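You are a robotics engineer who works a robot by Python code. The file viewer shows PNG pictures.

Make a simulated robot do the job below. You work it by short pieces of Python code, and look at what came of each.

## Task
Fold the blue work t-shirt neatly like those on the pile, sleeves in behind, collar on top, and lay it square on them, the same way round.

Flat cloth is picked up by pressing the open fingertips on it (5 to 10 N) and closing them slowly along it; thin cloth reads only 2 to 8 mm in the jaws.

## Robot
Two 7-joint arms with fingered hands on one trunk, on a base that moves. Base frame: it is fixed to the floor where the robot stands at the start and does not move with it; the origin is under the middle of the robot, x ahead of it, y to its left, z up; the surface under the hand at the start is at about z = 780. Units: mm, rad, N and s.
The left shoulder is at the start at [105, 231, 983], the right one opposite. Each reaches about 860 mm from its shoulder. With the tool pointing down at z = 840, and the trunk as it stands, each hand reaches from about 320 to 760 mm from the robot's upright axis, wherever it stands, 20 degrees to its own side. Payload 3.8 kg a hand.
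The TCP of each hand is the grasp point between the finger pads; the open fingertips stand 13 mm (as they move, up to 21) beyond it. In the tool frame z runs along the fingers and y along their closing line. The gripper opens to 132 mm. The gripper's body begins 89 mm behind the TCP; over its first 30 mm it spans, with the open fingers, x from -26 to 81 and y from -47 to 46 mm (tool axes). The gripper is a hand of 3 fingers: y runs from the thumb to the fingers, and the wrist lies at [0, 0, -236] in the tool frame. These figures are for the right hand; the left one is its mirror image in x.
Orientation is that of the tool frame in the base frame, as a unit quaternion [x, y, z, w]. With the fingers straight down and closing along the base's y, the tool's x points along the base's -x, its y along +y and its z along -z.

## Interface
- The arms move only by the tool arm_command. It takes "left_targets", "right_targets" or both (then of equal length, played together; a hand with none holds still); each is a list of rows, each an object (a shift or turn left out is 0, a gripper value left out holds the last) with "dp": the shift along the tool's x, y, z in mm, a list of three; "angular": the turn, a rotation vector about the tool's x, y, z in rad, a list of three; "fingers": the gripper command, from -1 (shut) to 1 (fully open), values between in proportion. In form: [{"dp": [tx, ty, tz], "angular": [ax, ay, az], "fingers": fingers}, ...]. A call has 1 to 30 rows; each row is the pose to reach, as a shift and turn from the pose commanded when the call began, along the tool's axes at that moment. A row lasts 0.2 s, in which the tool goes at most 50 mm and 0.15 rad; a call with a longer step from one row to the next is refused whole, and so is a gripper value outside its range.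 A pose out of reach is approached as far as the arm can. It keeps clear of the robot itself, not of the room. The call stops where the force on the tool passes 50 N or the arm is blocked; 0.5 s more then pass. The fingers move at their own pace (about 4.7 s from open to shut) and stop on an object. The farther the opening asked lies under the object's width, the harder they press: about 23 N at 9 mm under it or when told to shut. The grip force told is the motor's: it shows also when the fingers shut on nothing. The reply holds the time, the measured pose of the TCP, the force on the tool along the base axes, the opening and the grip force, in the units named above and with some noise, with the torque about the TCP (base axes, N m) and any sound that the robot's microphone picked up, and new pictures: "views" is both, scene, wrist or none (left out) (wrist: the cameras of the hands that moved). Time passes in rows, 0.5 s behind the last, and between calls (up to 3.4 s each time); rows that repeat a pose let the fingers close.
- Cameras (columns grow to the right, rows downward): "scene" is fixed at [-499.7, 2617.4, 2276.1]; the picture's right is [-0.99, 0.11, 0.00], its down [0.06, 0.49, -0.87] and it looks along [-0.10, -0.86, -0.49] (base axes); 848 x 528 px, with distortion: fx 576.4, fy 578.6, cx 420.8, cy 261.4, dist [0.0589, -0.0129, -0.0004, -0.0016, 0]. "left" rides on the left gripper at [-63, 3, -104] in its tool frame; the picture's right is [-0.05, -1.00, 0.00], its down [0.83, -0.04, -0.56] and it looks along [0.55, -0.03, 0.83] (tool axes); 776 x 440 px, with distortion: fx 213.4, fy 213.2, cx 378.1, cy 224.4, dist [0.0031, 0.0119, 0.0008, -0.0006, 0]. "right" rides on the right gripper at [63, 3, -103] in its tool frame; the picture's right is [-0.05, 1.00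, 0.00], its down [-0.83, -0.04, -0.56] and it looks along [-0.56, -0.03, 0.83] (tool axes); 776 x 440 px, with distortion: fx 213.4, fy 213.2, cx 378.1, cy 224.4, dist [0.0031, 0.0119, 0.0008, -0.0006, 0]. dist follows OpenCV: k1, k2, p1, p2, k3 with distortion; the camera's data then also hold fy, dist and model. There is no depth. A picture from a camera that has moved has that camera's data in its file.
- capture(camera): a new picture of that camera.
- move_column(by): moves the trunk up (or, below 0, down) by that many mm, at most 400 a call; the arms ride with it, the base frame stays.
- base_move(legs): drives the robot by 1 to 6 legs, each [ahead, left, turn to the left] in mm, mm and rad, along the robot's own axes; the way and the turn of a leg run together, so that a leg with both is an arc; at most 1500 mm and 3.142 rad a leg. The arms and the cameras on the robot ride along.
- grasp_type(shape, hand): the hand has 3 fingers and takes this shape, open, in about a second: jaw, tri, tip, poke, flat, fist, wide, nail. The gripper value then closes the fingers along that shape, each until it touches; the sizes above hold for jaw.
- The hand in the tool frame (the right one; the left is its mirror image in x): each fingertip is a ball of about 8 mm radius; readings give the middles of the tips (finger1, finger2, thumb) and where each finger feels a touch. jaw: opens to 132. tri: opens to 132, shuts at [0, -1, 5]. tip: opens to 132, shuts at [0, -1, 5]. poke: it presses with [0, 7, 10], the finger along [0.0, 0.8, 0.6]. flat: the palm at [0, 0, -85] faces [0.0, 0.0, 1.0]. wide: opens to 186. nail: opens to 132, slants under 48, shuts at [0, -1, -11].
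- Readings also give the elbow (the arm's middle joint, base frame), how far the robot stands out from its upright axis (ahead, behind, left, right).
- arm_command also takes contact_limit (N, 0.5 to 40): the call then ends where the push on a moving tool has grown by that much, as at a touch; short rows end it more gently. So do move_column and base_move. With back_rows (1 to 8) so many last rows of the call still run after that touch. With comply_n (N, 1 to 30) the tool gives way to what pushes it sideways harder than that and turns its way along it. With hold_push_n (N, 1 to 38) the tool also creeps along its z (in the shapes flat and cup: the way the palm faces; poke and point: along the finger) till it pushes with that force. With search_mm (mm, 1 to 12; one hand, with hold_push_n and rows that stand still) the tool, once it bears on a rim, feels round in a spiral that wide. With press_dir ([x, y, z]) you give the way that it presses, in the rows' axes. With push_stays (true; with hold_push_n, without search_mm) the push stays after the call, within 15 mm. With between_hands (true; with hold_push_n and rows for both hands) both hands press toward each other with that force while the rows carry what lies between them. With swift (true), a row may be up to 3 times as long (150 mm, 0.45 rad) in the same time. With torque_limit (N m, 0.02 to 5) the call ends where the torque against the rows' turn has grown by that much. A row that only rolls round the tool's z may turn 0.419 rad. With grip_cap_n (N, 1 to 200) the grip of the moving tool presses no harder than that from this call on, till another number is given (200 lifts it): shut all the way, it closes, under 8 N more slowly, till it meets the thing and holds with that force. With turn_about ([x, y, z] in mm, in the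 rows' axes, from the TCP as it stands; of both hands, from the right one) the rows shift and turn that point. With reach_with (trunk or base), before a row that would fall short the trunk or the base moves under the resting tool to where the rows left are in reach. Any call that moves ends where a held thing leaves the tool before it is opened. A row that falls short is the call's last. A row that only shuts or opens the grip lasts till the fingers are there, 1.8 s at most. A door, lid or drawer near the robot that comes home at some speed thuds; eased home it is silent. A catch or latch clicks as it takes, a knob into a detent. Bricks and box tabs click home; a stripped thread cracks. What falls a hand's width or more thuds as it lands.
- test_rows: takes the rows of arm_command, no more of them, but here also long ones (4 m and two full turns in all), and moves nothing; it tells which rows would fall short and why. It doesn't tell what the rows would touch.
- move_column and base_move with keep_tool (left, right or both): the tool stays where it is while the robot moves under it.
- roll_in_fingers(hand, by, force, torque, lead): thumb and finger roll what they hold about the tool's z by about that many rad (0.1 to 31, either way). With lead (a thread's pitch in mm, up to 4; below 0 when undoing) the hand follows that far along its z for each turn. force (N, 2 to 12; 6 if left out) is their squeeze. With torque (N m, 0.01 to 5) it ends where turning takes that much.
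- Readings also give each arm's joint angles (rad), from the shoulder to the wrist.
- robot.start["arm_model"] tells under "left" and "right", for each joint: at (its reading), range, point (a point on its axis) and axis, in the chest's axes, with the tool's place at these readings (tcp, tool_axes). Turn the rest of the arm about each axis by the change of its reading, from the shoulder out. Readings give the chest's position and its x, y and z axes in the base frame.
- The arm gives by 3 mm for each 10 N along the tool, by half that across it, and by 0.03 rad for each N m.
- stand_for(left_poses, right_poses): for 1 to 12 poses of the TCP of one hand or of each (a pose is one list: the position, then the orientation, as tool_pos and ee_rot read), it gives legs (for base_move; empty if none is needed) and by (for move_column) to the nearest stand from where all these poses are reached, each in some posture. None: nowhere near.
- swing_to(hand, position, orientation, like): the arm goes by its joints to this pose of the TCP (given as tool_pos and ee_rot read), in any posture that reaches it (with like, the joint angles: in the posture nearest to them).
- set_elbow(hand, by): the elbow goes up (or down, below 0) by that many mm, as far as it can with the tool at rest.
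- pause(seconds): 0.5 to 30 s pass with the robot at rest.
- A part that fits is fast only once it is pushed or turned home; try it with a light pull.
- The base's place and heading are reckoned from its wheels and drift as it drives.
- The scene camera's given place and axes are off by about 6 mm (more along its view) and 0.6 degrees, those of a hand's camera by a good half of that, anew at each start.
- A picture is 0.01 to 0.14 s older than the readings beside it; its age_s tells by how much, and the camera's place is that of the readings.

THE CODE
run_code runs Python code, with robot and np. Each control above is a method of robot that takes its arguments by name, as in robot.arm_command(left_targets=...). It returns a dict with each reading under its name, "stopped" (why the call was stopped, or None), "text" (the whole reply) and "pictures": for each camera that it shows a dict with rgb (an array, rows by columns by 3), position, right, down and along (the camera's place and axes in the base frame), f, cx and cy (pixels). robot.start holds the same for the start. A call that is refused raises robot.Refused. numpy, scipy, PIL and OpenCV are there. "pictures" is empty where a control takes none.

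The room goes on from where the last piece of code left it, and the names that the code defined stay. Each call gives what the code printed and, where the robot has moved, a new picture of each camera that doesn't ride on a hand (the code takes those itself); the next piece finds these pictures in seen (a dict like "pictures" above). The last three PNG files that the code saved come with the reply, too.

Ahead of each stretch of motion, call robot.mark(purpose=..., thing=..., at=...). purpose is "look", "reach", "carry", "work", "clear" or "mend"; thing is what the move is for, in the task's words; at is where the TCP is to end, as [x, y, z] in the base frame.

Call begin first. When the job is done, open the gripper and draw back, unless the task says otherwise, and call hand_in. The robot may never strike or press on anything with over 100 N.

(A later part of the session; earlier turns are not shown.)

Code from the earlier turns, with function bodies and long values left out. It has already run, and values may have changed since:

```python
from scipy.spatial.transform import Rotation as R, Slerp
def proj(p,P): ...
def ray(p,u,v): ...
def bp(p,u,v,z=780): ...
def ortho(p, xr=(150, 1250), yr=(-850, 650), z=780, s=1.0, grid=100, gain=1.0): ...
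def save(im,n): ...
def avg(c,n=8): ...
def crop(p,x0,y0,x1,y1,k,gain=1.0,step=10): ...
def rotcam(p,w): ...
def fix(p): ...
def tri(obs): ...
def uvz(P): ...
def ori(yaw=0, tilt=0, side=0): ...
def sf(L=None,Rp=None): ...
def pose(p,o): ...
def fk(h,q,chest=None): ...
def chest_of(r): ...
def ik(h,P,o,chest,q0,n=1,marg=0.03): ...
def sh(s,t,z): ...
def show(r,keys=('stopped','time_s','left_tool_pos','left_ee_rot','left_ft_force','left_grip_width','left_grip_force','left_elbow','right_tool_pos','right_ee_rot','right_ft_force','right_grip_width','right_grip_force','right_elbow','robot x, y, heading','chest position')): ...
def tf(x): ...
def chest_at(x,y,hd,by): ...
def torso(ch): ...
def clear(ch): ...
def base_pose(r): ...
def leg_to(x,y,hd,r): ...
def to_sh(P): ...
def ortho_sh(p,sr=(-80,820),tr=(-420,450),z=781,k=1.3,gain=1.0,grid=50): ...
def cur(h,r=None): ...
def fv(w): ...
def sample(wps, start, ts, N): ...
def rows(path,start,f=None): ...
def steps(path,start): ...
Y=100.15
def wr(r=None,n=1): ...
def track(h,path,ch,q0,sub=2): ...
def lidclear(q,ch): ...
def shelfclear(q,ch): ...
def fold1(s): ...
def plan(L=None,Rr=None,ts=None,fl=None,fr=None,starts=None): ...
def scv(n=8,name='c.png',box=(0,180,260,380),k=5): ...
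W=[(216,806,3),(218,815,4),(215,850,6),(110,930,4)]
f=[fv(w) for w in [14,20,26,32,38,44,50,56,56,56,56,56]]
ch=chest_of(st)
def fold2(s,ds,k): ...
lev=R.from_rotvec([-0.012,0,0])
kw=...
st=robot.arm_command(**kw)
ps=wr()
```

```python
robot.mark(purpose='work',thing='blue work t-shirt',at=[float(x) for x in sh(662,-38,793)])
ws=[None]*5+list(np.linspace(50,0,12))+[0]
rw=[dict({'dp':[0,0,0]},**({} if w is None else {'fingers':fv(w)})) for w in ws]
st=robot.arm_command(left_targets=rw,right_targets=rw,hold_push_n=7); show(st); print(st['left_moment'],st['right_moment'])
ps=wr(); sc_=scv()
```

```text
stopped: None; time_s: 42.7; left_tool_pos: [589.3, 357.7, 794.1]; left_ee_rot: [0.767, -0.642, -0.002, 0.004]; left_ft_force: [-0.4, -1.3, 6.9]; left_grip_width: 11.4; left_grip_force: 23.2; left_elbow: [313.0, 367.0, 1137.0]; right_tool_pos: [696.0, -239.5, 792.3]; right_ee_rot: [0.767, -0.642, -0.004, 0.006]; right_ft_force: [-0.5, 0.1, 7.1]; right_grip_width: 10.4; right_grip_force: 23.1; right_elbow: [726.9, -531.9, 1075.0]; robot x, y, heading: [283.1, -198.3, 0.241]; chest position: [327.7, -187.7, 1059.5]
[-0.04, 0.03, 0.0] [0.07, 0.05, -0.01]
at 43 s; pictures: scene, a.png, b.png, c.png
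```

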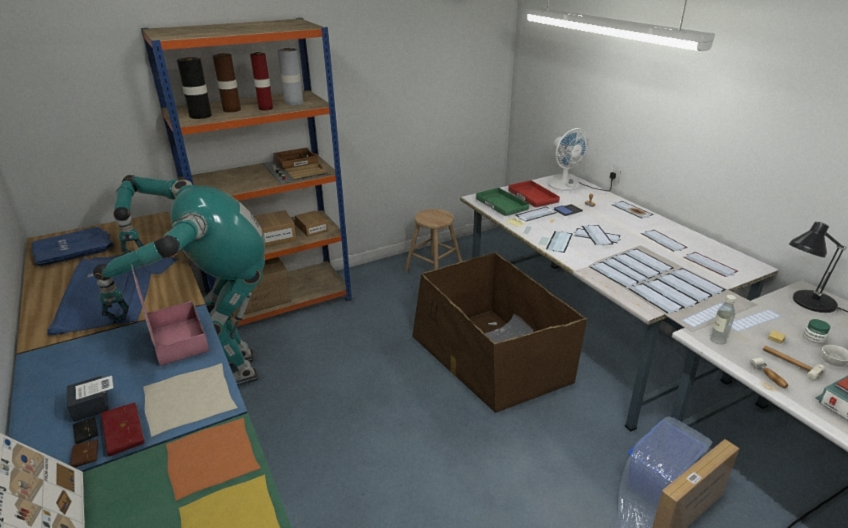

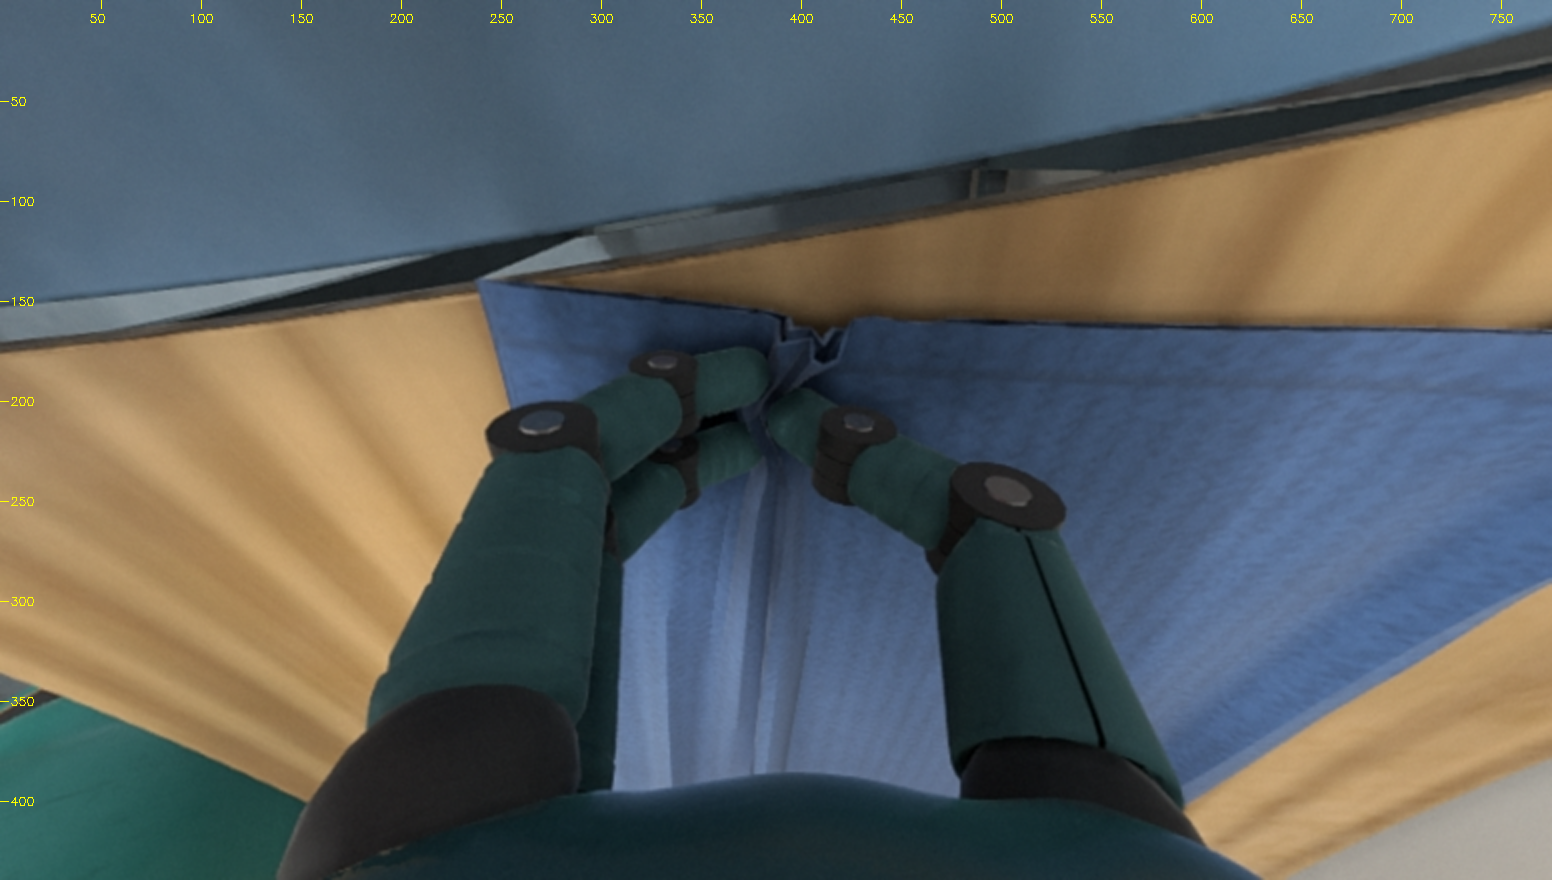

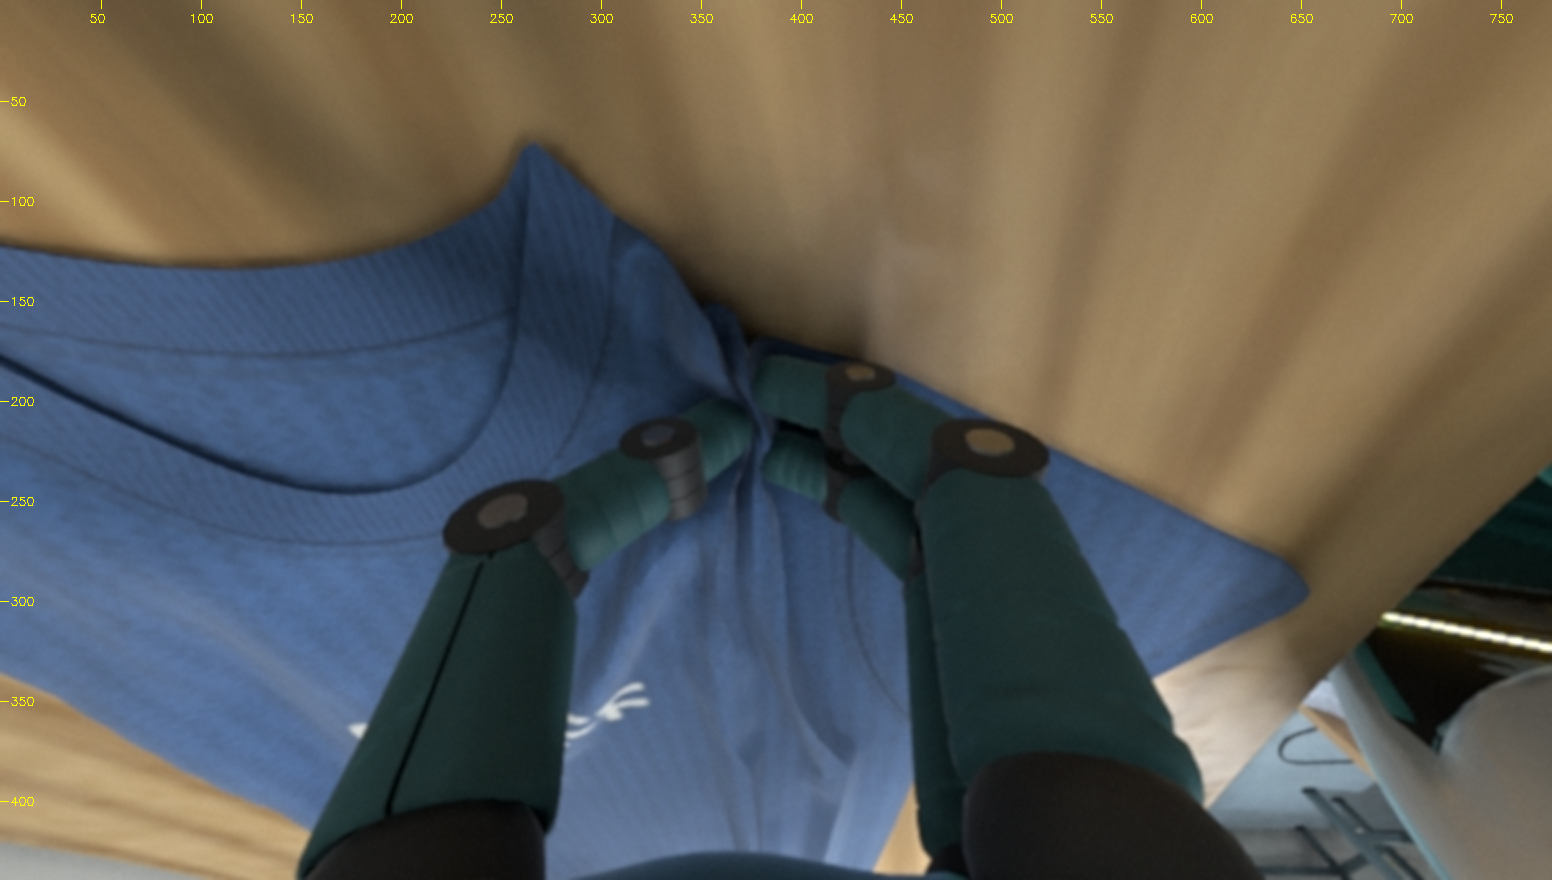

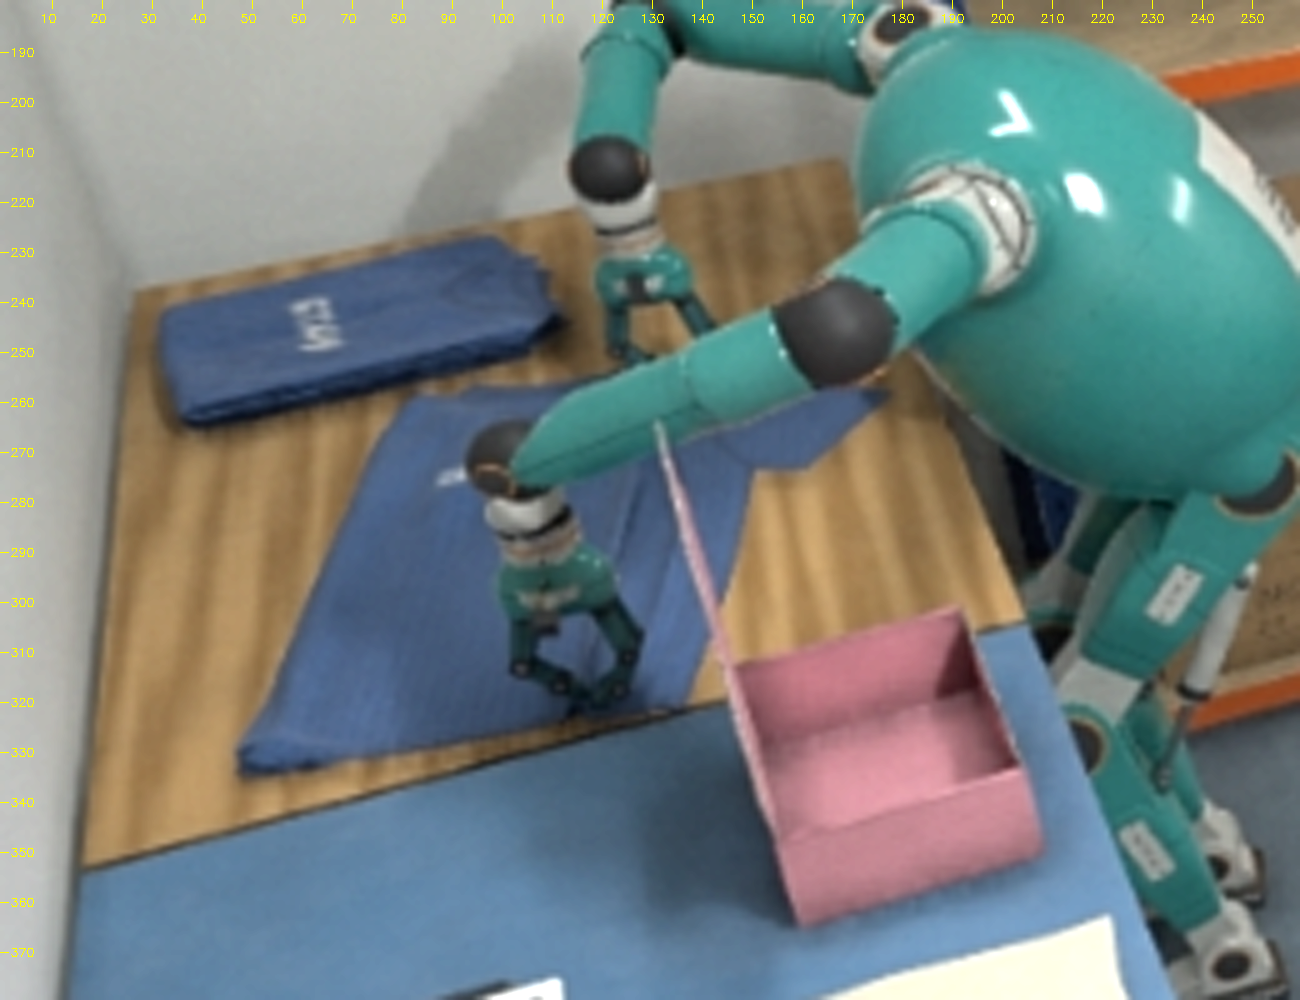

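```python
robot.mark(purpose='work',thing='blue work t-shirt',at=[float(x) for x in sh(663,205,1030)])
W=[(-28,812,0),(75,912,7),(205,1030,14)]
kw=plan([(sh(54,t,z+3),ori(Y,k,10)) for t,z,k in W],[(sh(663,t,z),ori(Y,k,10)) for t,z,k in W],[2,7,14])
st=robot.arm_command(**kw); show(st)
ps=wr(); sc_=scv(box=(0,150,260,380),k=4)
```

```text
left max step (np.float64(33.1), 0.03) clearance 24 ik err 0.2
right max step (np.float64(33.2), 0.029) clearance 33 ik err 0.1
stopped: None; time_s: 46.0; left_tool_pos: [829.4, 401.8, 1028.9]; left_ee_rot: [0.76, -0.639, 0.074, -0.092]; left_ft_force: [0.0, -1.6, -0.4]; left_grip_width: 11.1; left_grip_force: 22.9; left_elbow: [506.8, 295.0, 1167.1]; right_tool_pos: [937.1, -197.4, 1026.9]; right_ee_rot: [0.763, -0.635, 0.077, -0.094]; right_ft_force: [-0.2, 0.4, -0.6]; right_grip_width: 8.7; right_grip_force: 22.7; right_elbow: [734.0, -453.1, 1166.9]; robot x, y, heading: [283.1, -198.3, 0.241]; chest position: [328.6, -187.3, 1058.5]
at 47 s; pictures: scene, a.png, b.png, c.png
```

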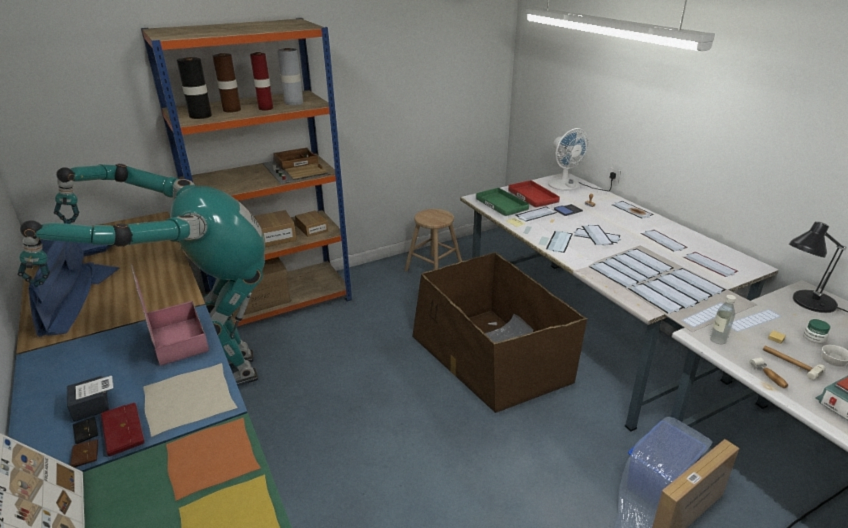

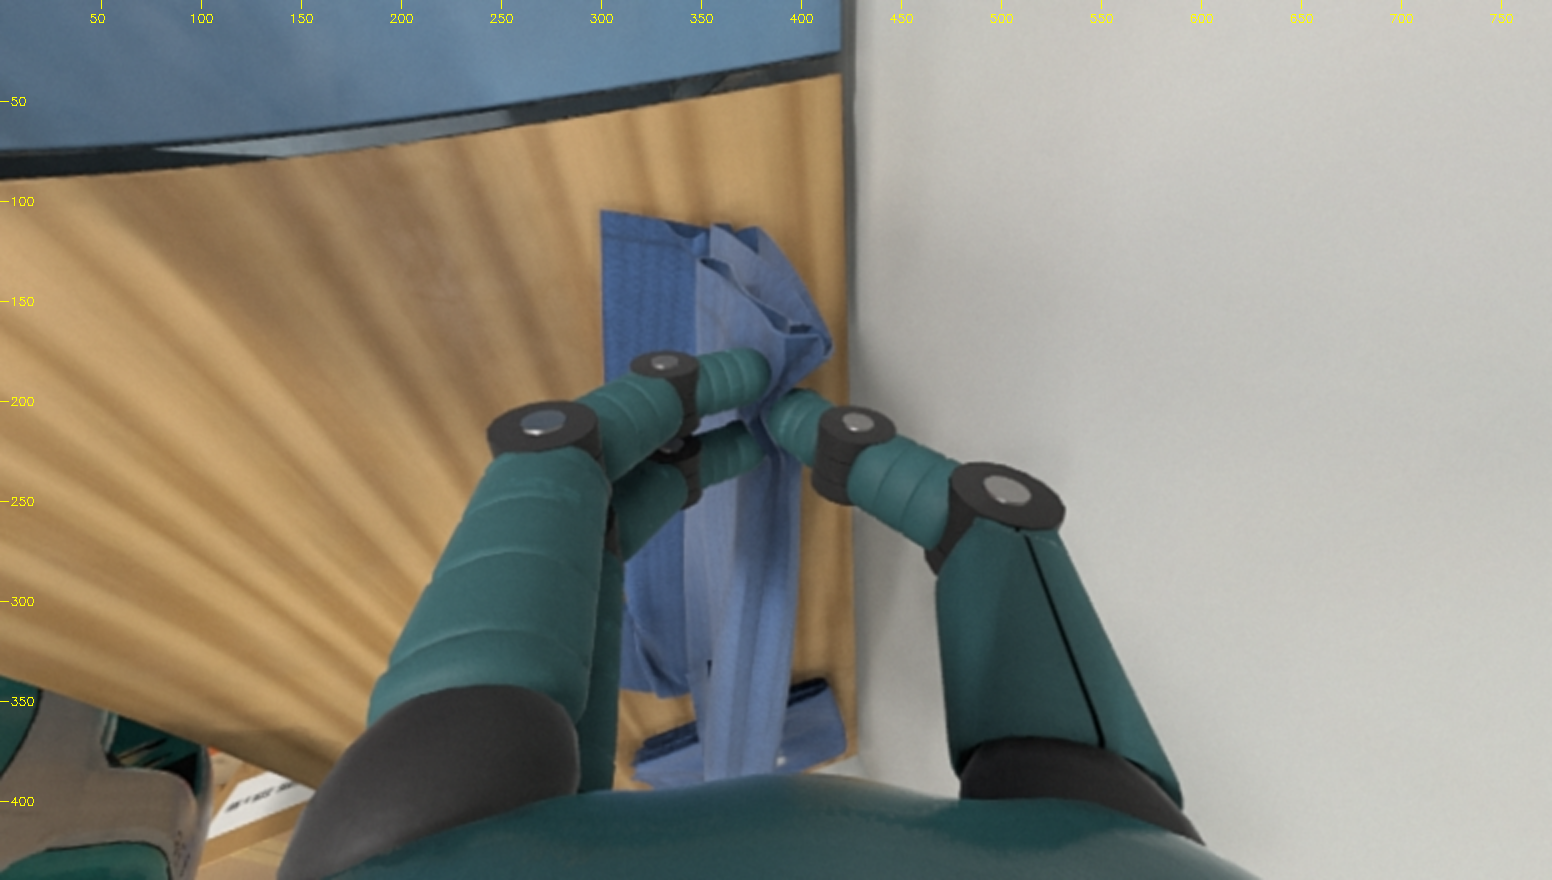

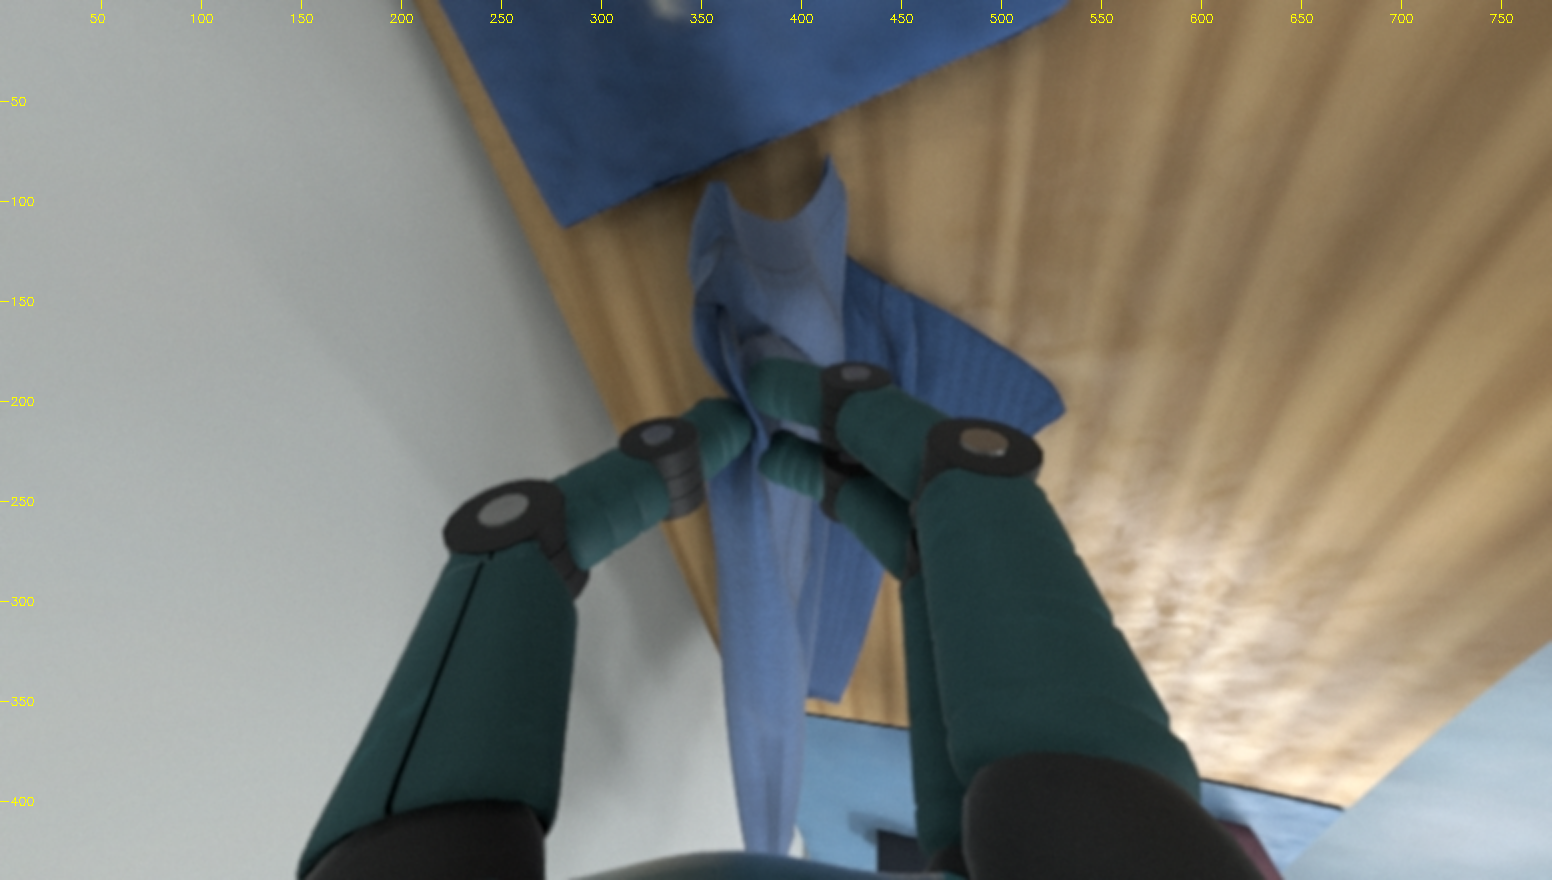

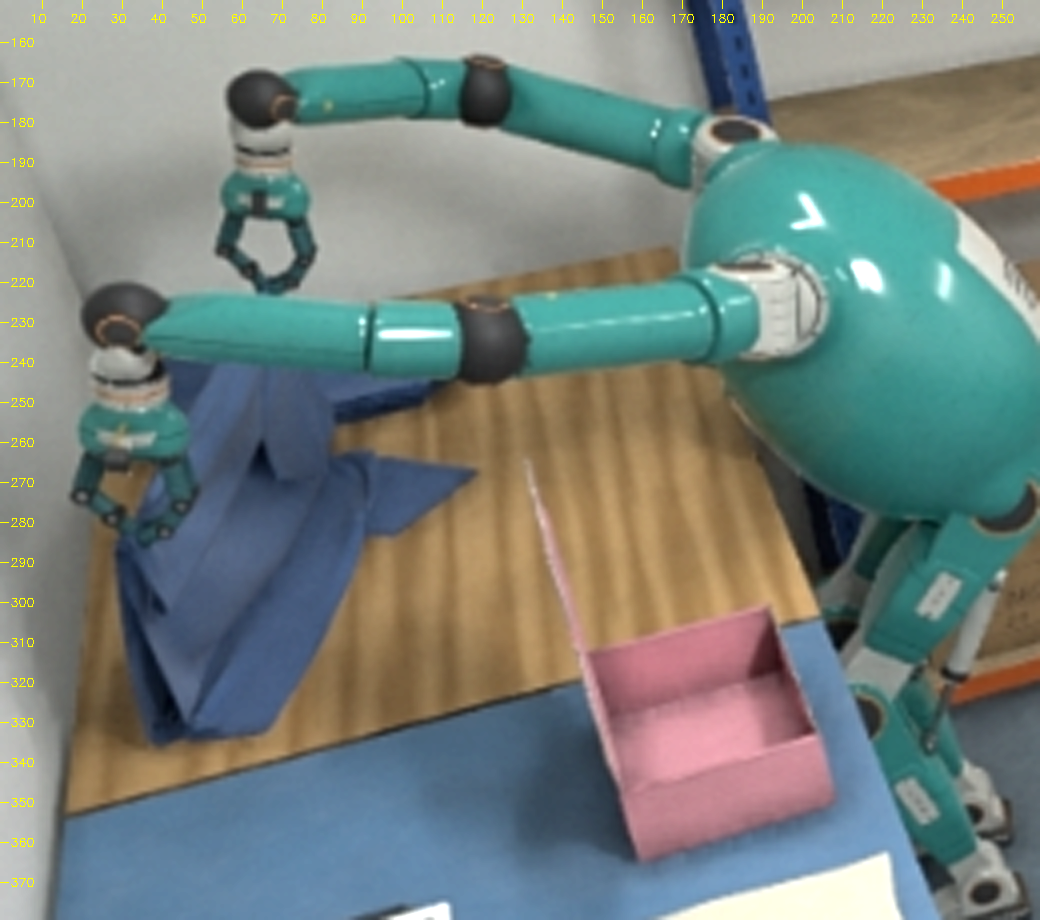

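```python
sc_=fix(avg('scene',24)); save(crop(sc_,20,225,130,345,9,2.2),'a.png')
pl_=avg('left',8); pr_=avg('right',8)
save(crop(pl_,280,90,440,400,3,1.4,20),'b.png'); save(crop(pr_,330,60,550,300,4,1.4,20),'c.png')
for z in (785,800,820,850): print(z,to_sh(bp(sc_,72,269,z)),to_sh(bp(sc_,80,262,z)))
print(to_sh(bp(sc_,118,267,783)),to_sh(bp(sc_,66,333,783)),to_sh(bp(sc_,38,335,783)),to_sh(bp(pl_,300,105,783)),to_sh(bp(pl_,378,113,783)))
```

```text
785 [611. 238. 785.] [678. 215. 785.]
800 [581. 229. 800.] [647. 205. 800.]
820 [541. 216. 820.] [607. 193. 820.]
850 [481. 197. 850.] [545. 174. 850.]
[567.  26. 783.] [ 24. 153. 783.] [ 45. 260. 783.] [ 21. 155. 783.] [ 29. 264. 783.]
at 48 s; pictures: a.png, b.png, c.png
```

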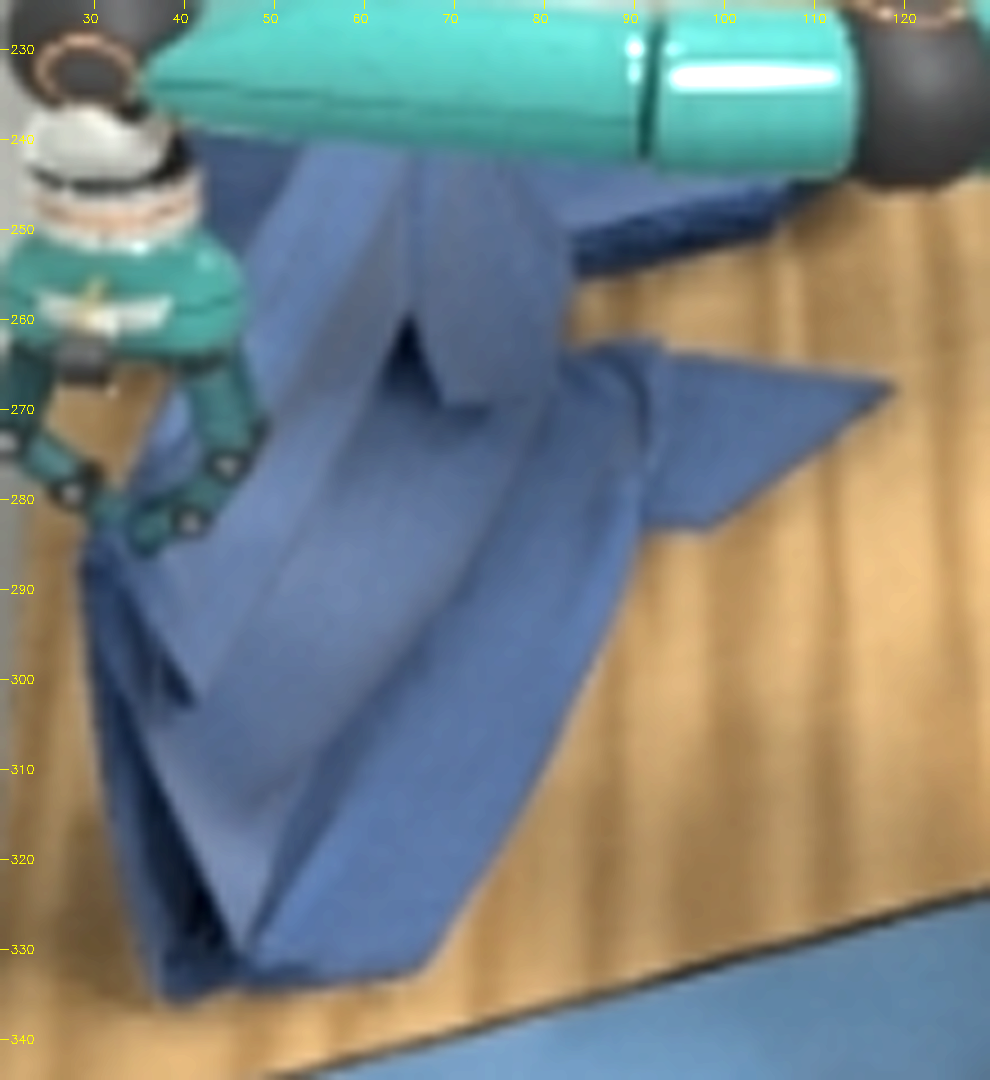

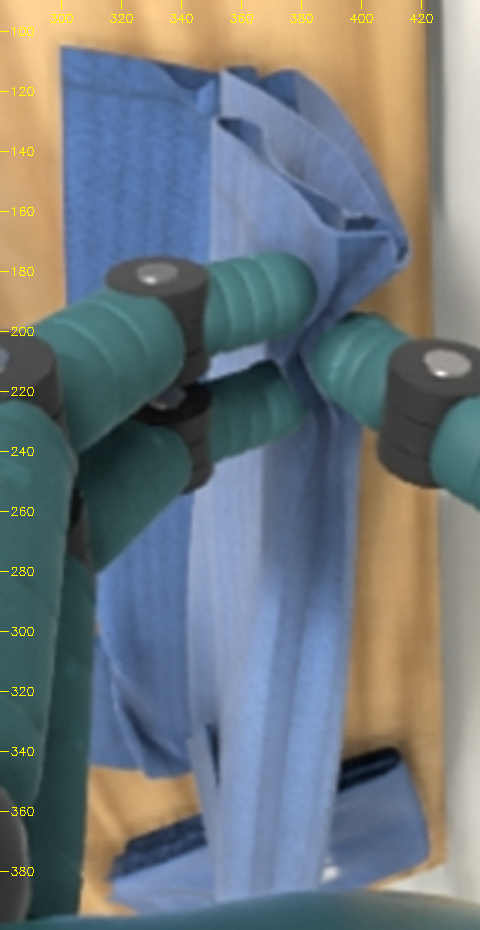

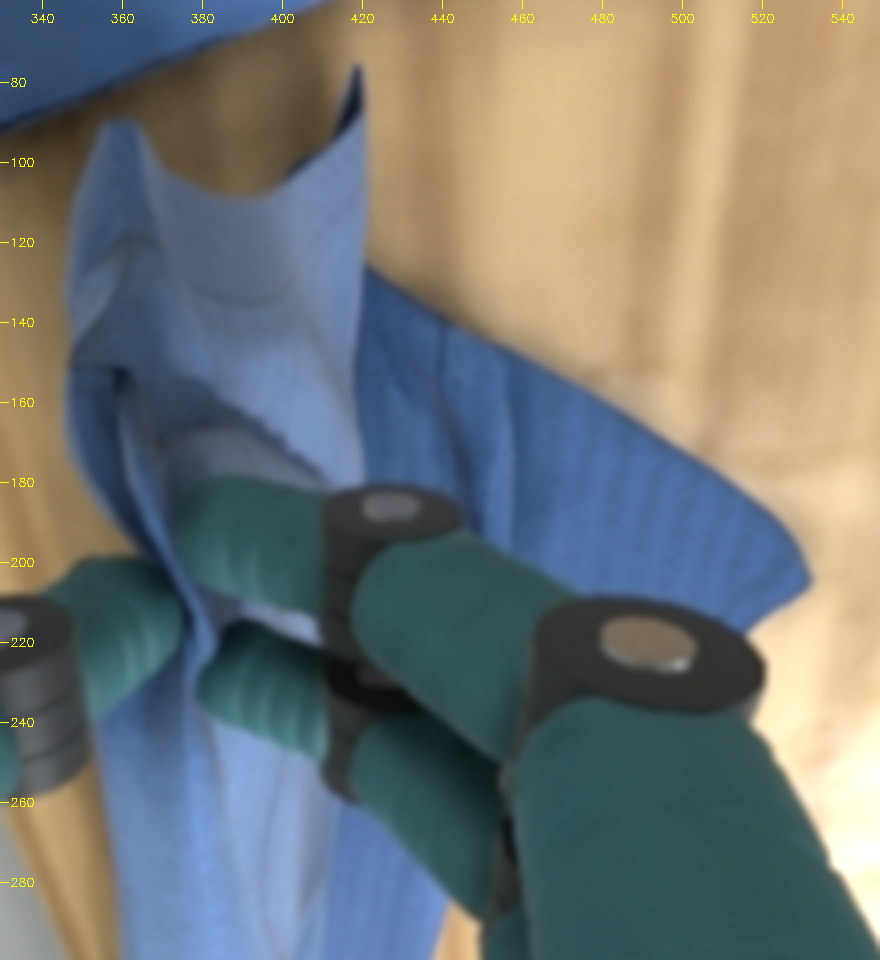

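```python
robot.mark(purpose='work',thing='blue work t-shirt',at=[float(x) for x in sh(670,-60,805)])
W=[(182,1016,16),(140,968,18),(85,895,20)]
kw=plan([(sh(54,t,z+3),ori(Y,k,10)) for t,z,k in W],[(sh(663,t,z),ori(Y,k,10)) for t,z,k in W],[2,6,11])
st=robot.arm_command(**kw); show(st)
ps=wr(); sc_=scv(box=(0,180,260,380),k=5)
```

```text
left max step (np.float64(19.3), 0.025) clearance 29 ik err 0.1
right max step (np.float64(19.3), 0.02) clearance 35 ik err 0.0
stopped: None; time_s: 50.1; left_tool_pos: [711.7, 380.1, 897.1]; left_ee_rot: [0.757, -0.63, 0.112, -0.133]; left_ft_force: [0.0, -1.4, -0.4]; left_grip_width: 9.8; left_grip_force: 22.9; left_elbow: [334.2, 366.1, 1141.0]; right_tool_pos: [816.4, -219.0, 895.1]; right_ee_rot: [0.754, -0.634, 0.112, -0.133]; right_ft_force: [-0.1, 0.2, -0.2]; right_grip_width: 8.6; right_grip_force: 23.2; right_elbow: [722.0, -531.9, 1121.1]; robot x, y, heading: [283.1, -198.3, 0.241]; chest position: [328.2, -187.5, 1059.0]
at 51 s; pictures: scene, a.png, b.png, c.png
```

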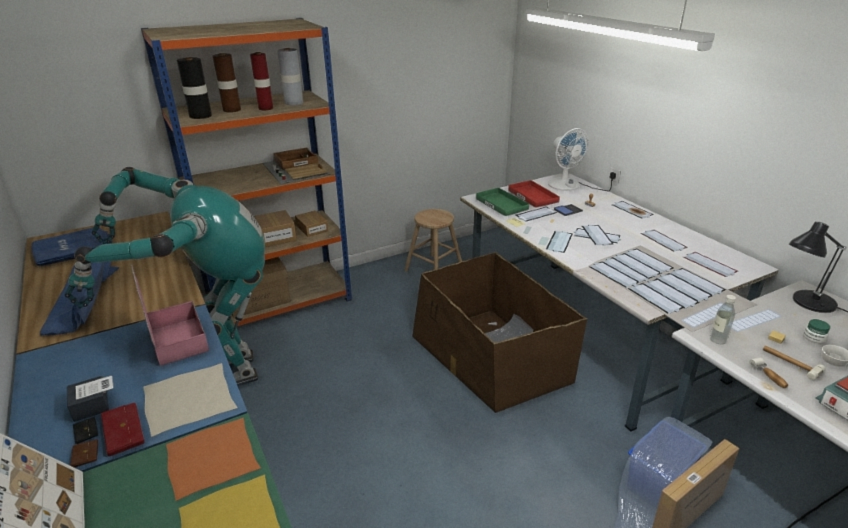

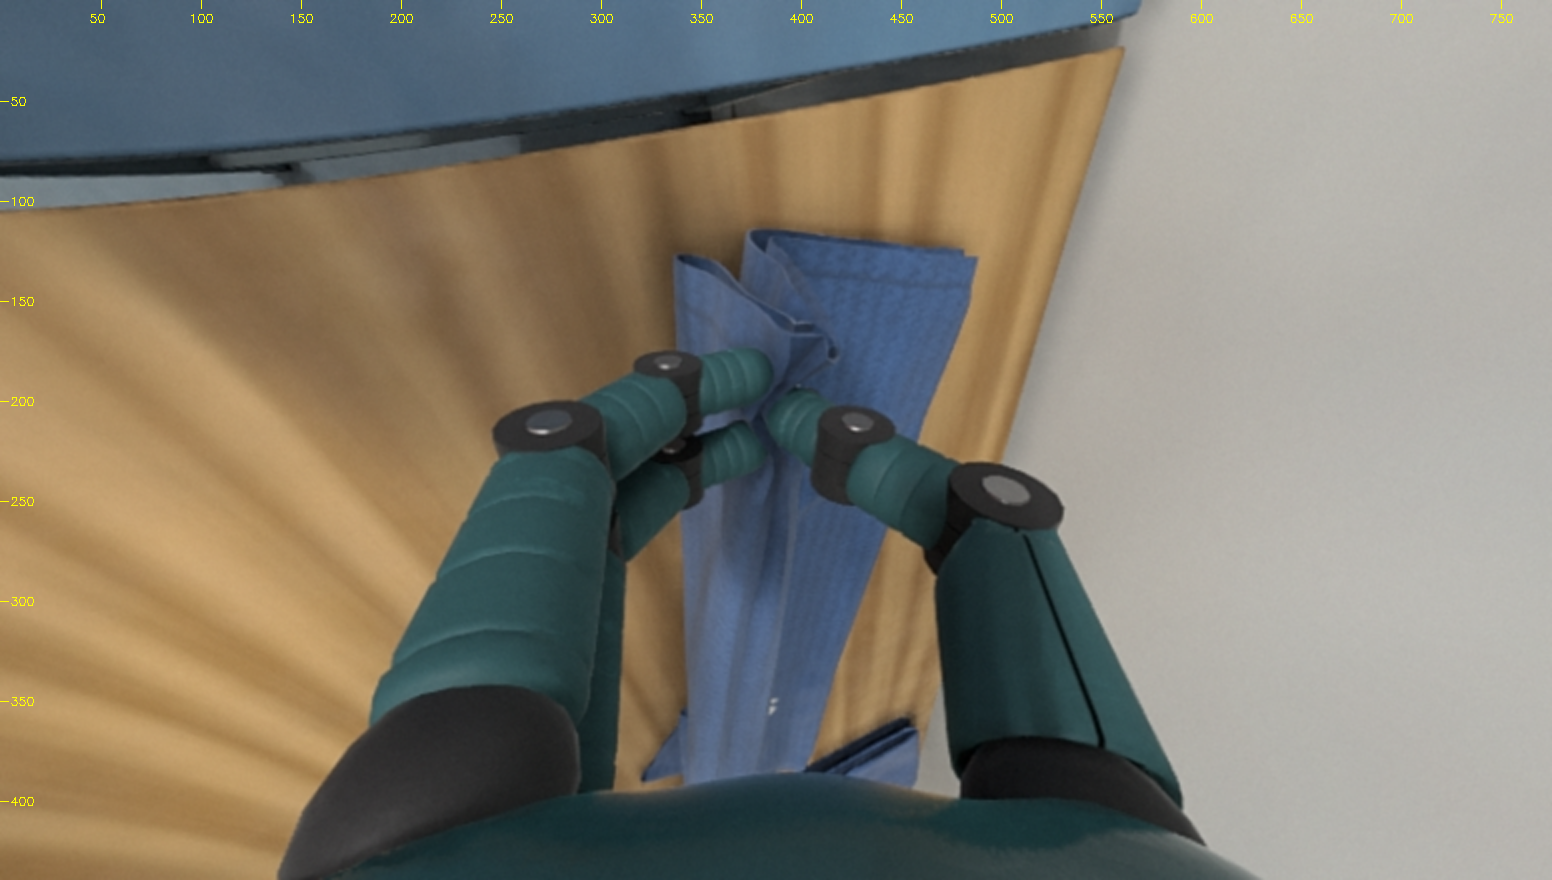

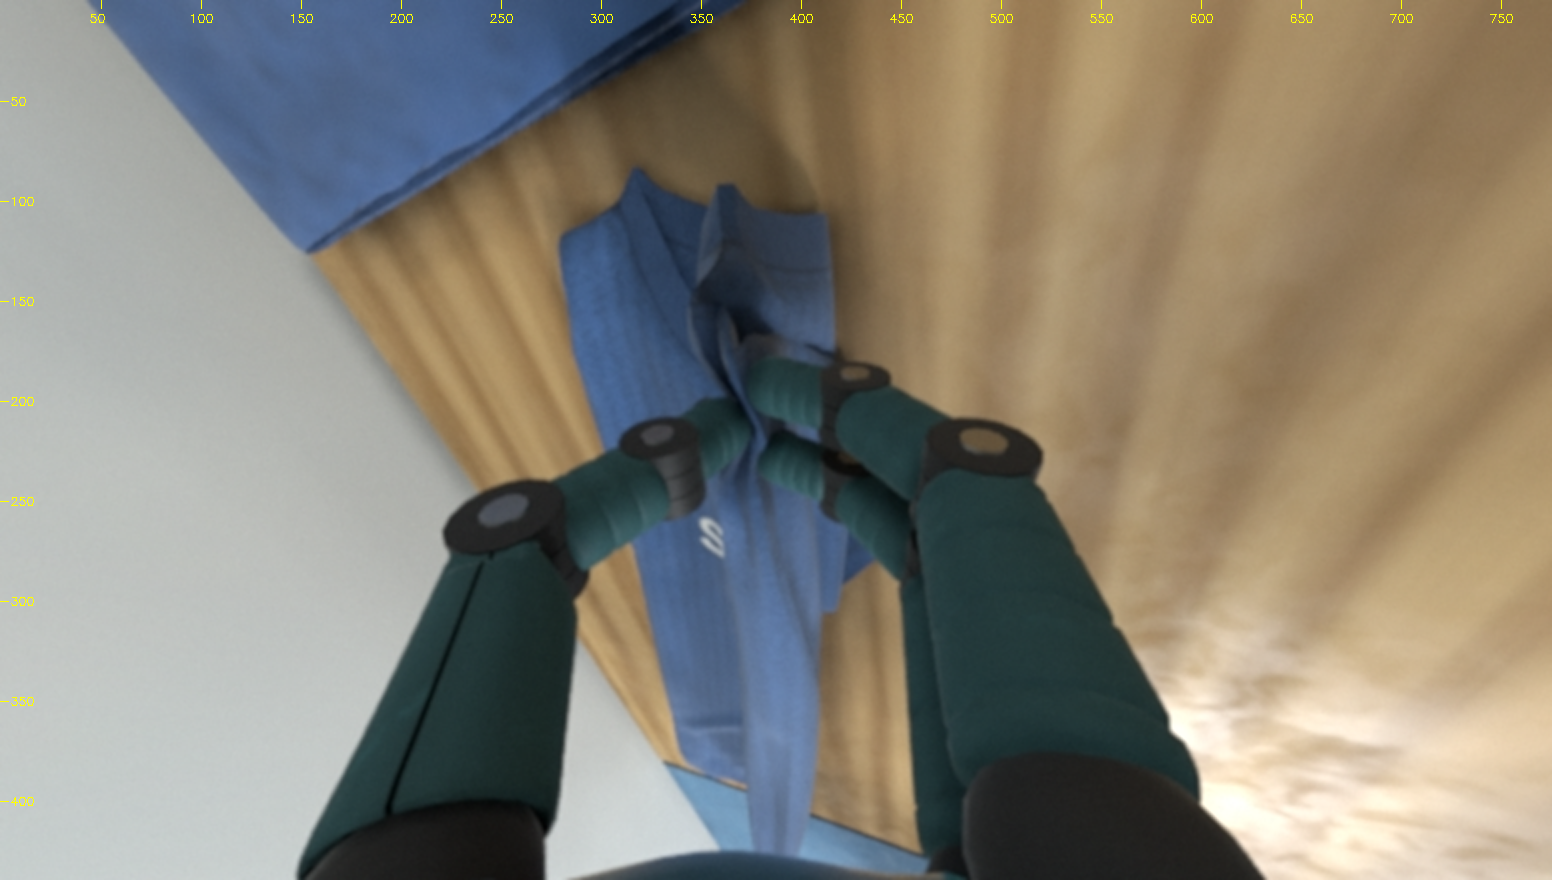

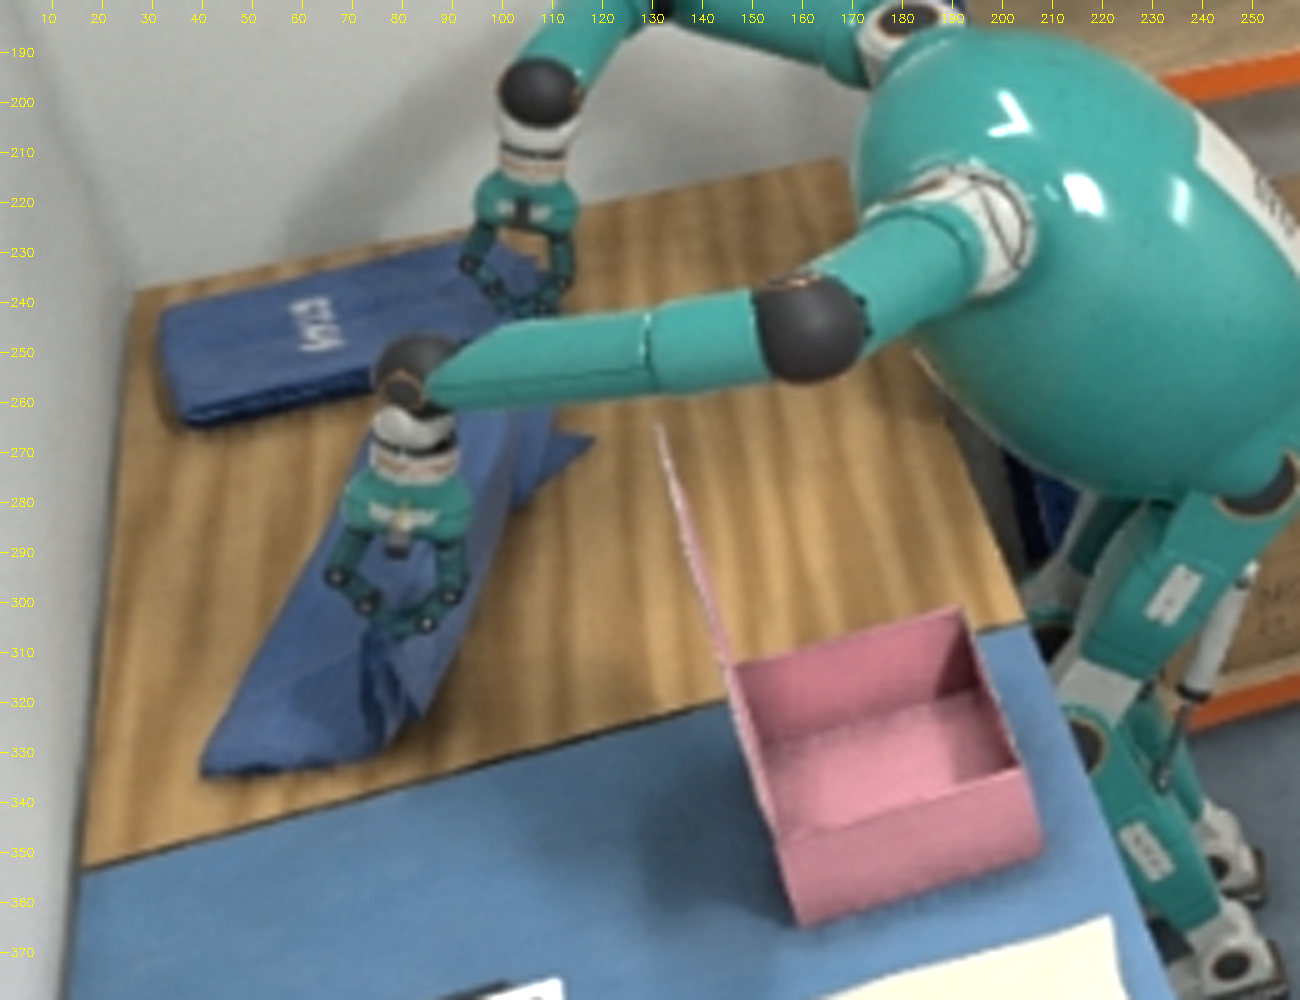

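```python
W=[(58,868,20),(5,838,14),(-30,816,8),(-48,805,5)]
kw=plan([(sh(55,t,z+2),ori(Y,k,10)) for t,z,k in W],[(sh(664,t,z),ori(Y,k,10)) for t,z,k in W],[3,7,10,13])
st=robot.arm_command(**kw); show(st)
ps=wr(); sc_=fix(avg('scene',12)); save(ortho_sh(sc_,z=790,tr=(-200,350),gain=1.7),'c.png')
```

```text
left max step (np.float64(15.8), 0.039) clearance 27 ik err 0.2
right max step (np.float64(16.0), 0.039) clearance 33 ik err 0.2
stopped: None; time_s: 54.4; left_tool_pos: [579.5, 356.9, 807.4]; left_ee_rot: [0.766, -0.641, 0.03, -0.033]; left_ft_force: [0.7, -0.6, 0.2]; left_grip_width: 9.2; left_grip_force: 22.9; left_elbow: [279.0, 362.2, 1149.0]; right_tool_pos: [688.0, -243.0, 805.7]; right_ee_rot: [0.767, -0.641, 0.027, -0.033]; right_ft_force: [0.4, 0.5, -0.1]; right_grip_width: 8.5; right_grip_force: 22.7; right_elbow: [724.0, -536.9, 1083.0]; robot x, y, heading: [283.1, -198.3, 0.241]; chest position: [328.4, -187.5, 1058.7]
at 55 s; pictures: scene, a.png, b.png, c.png
```

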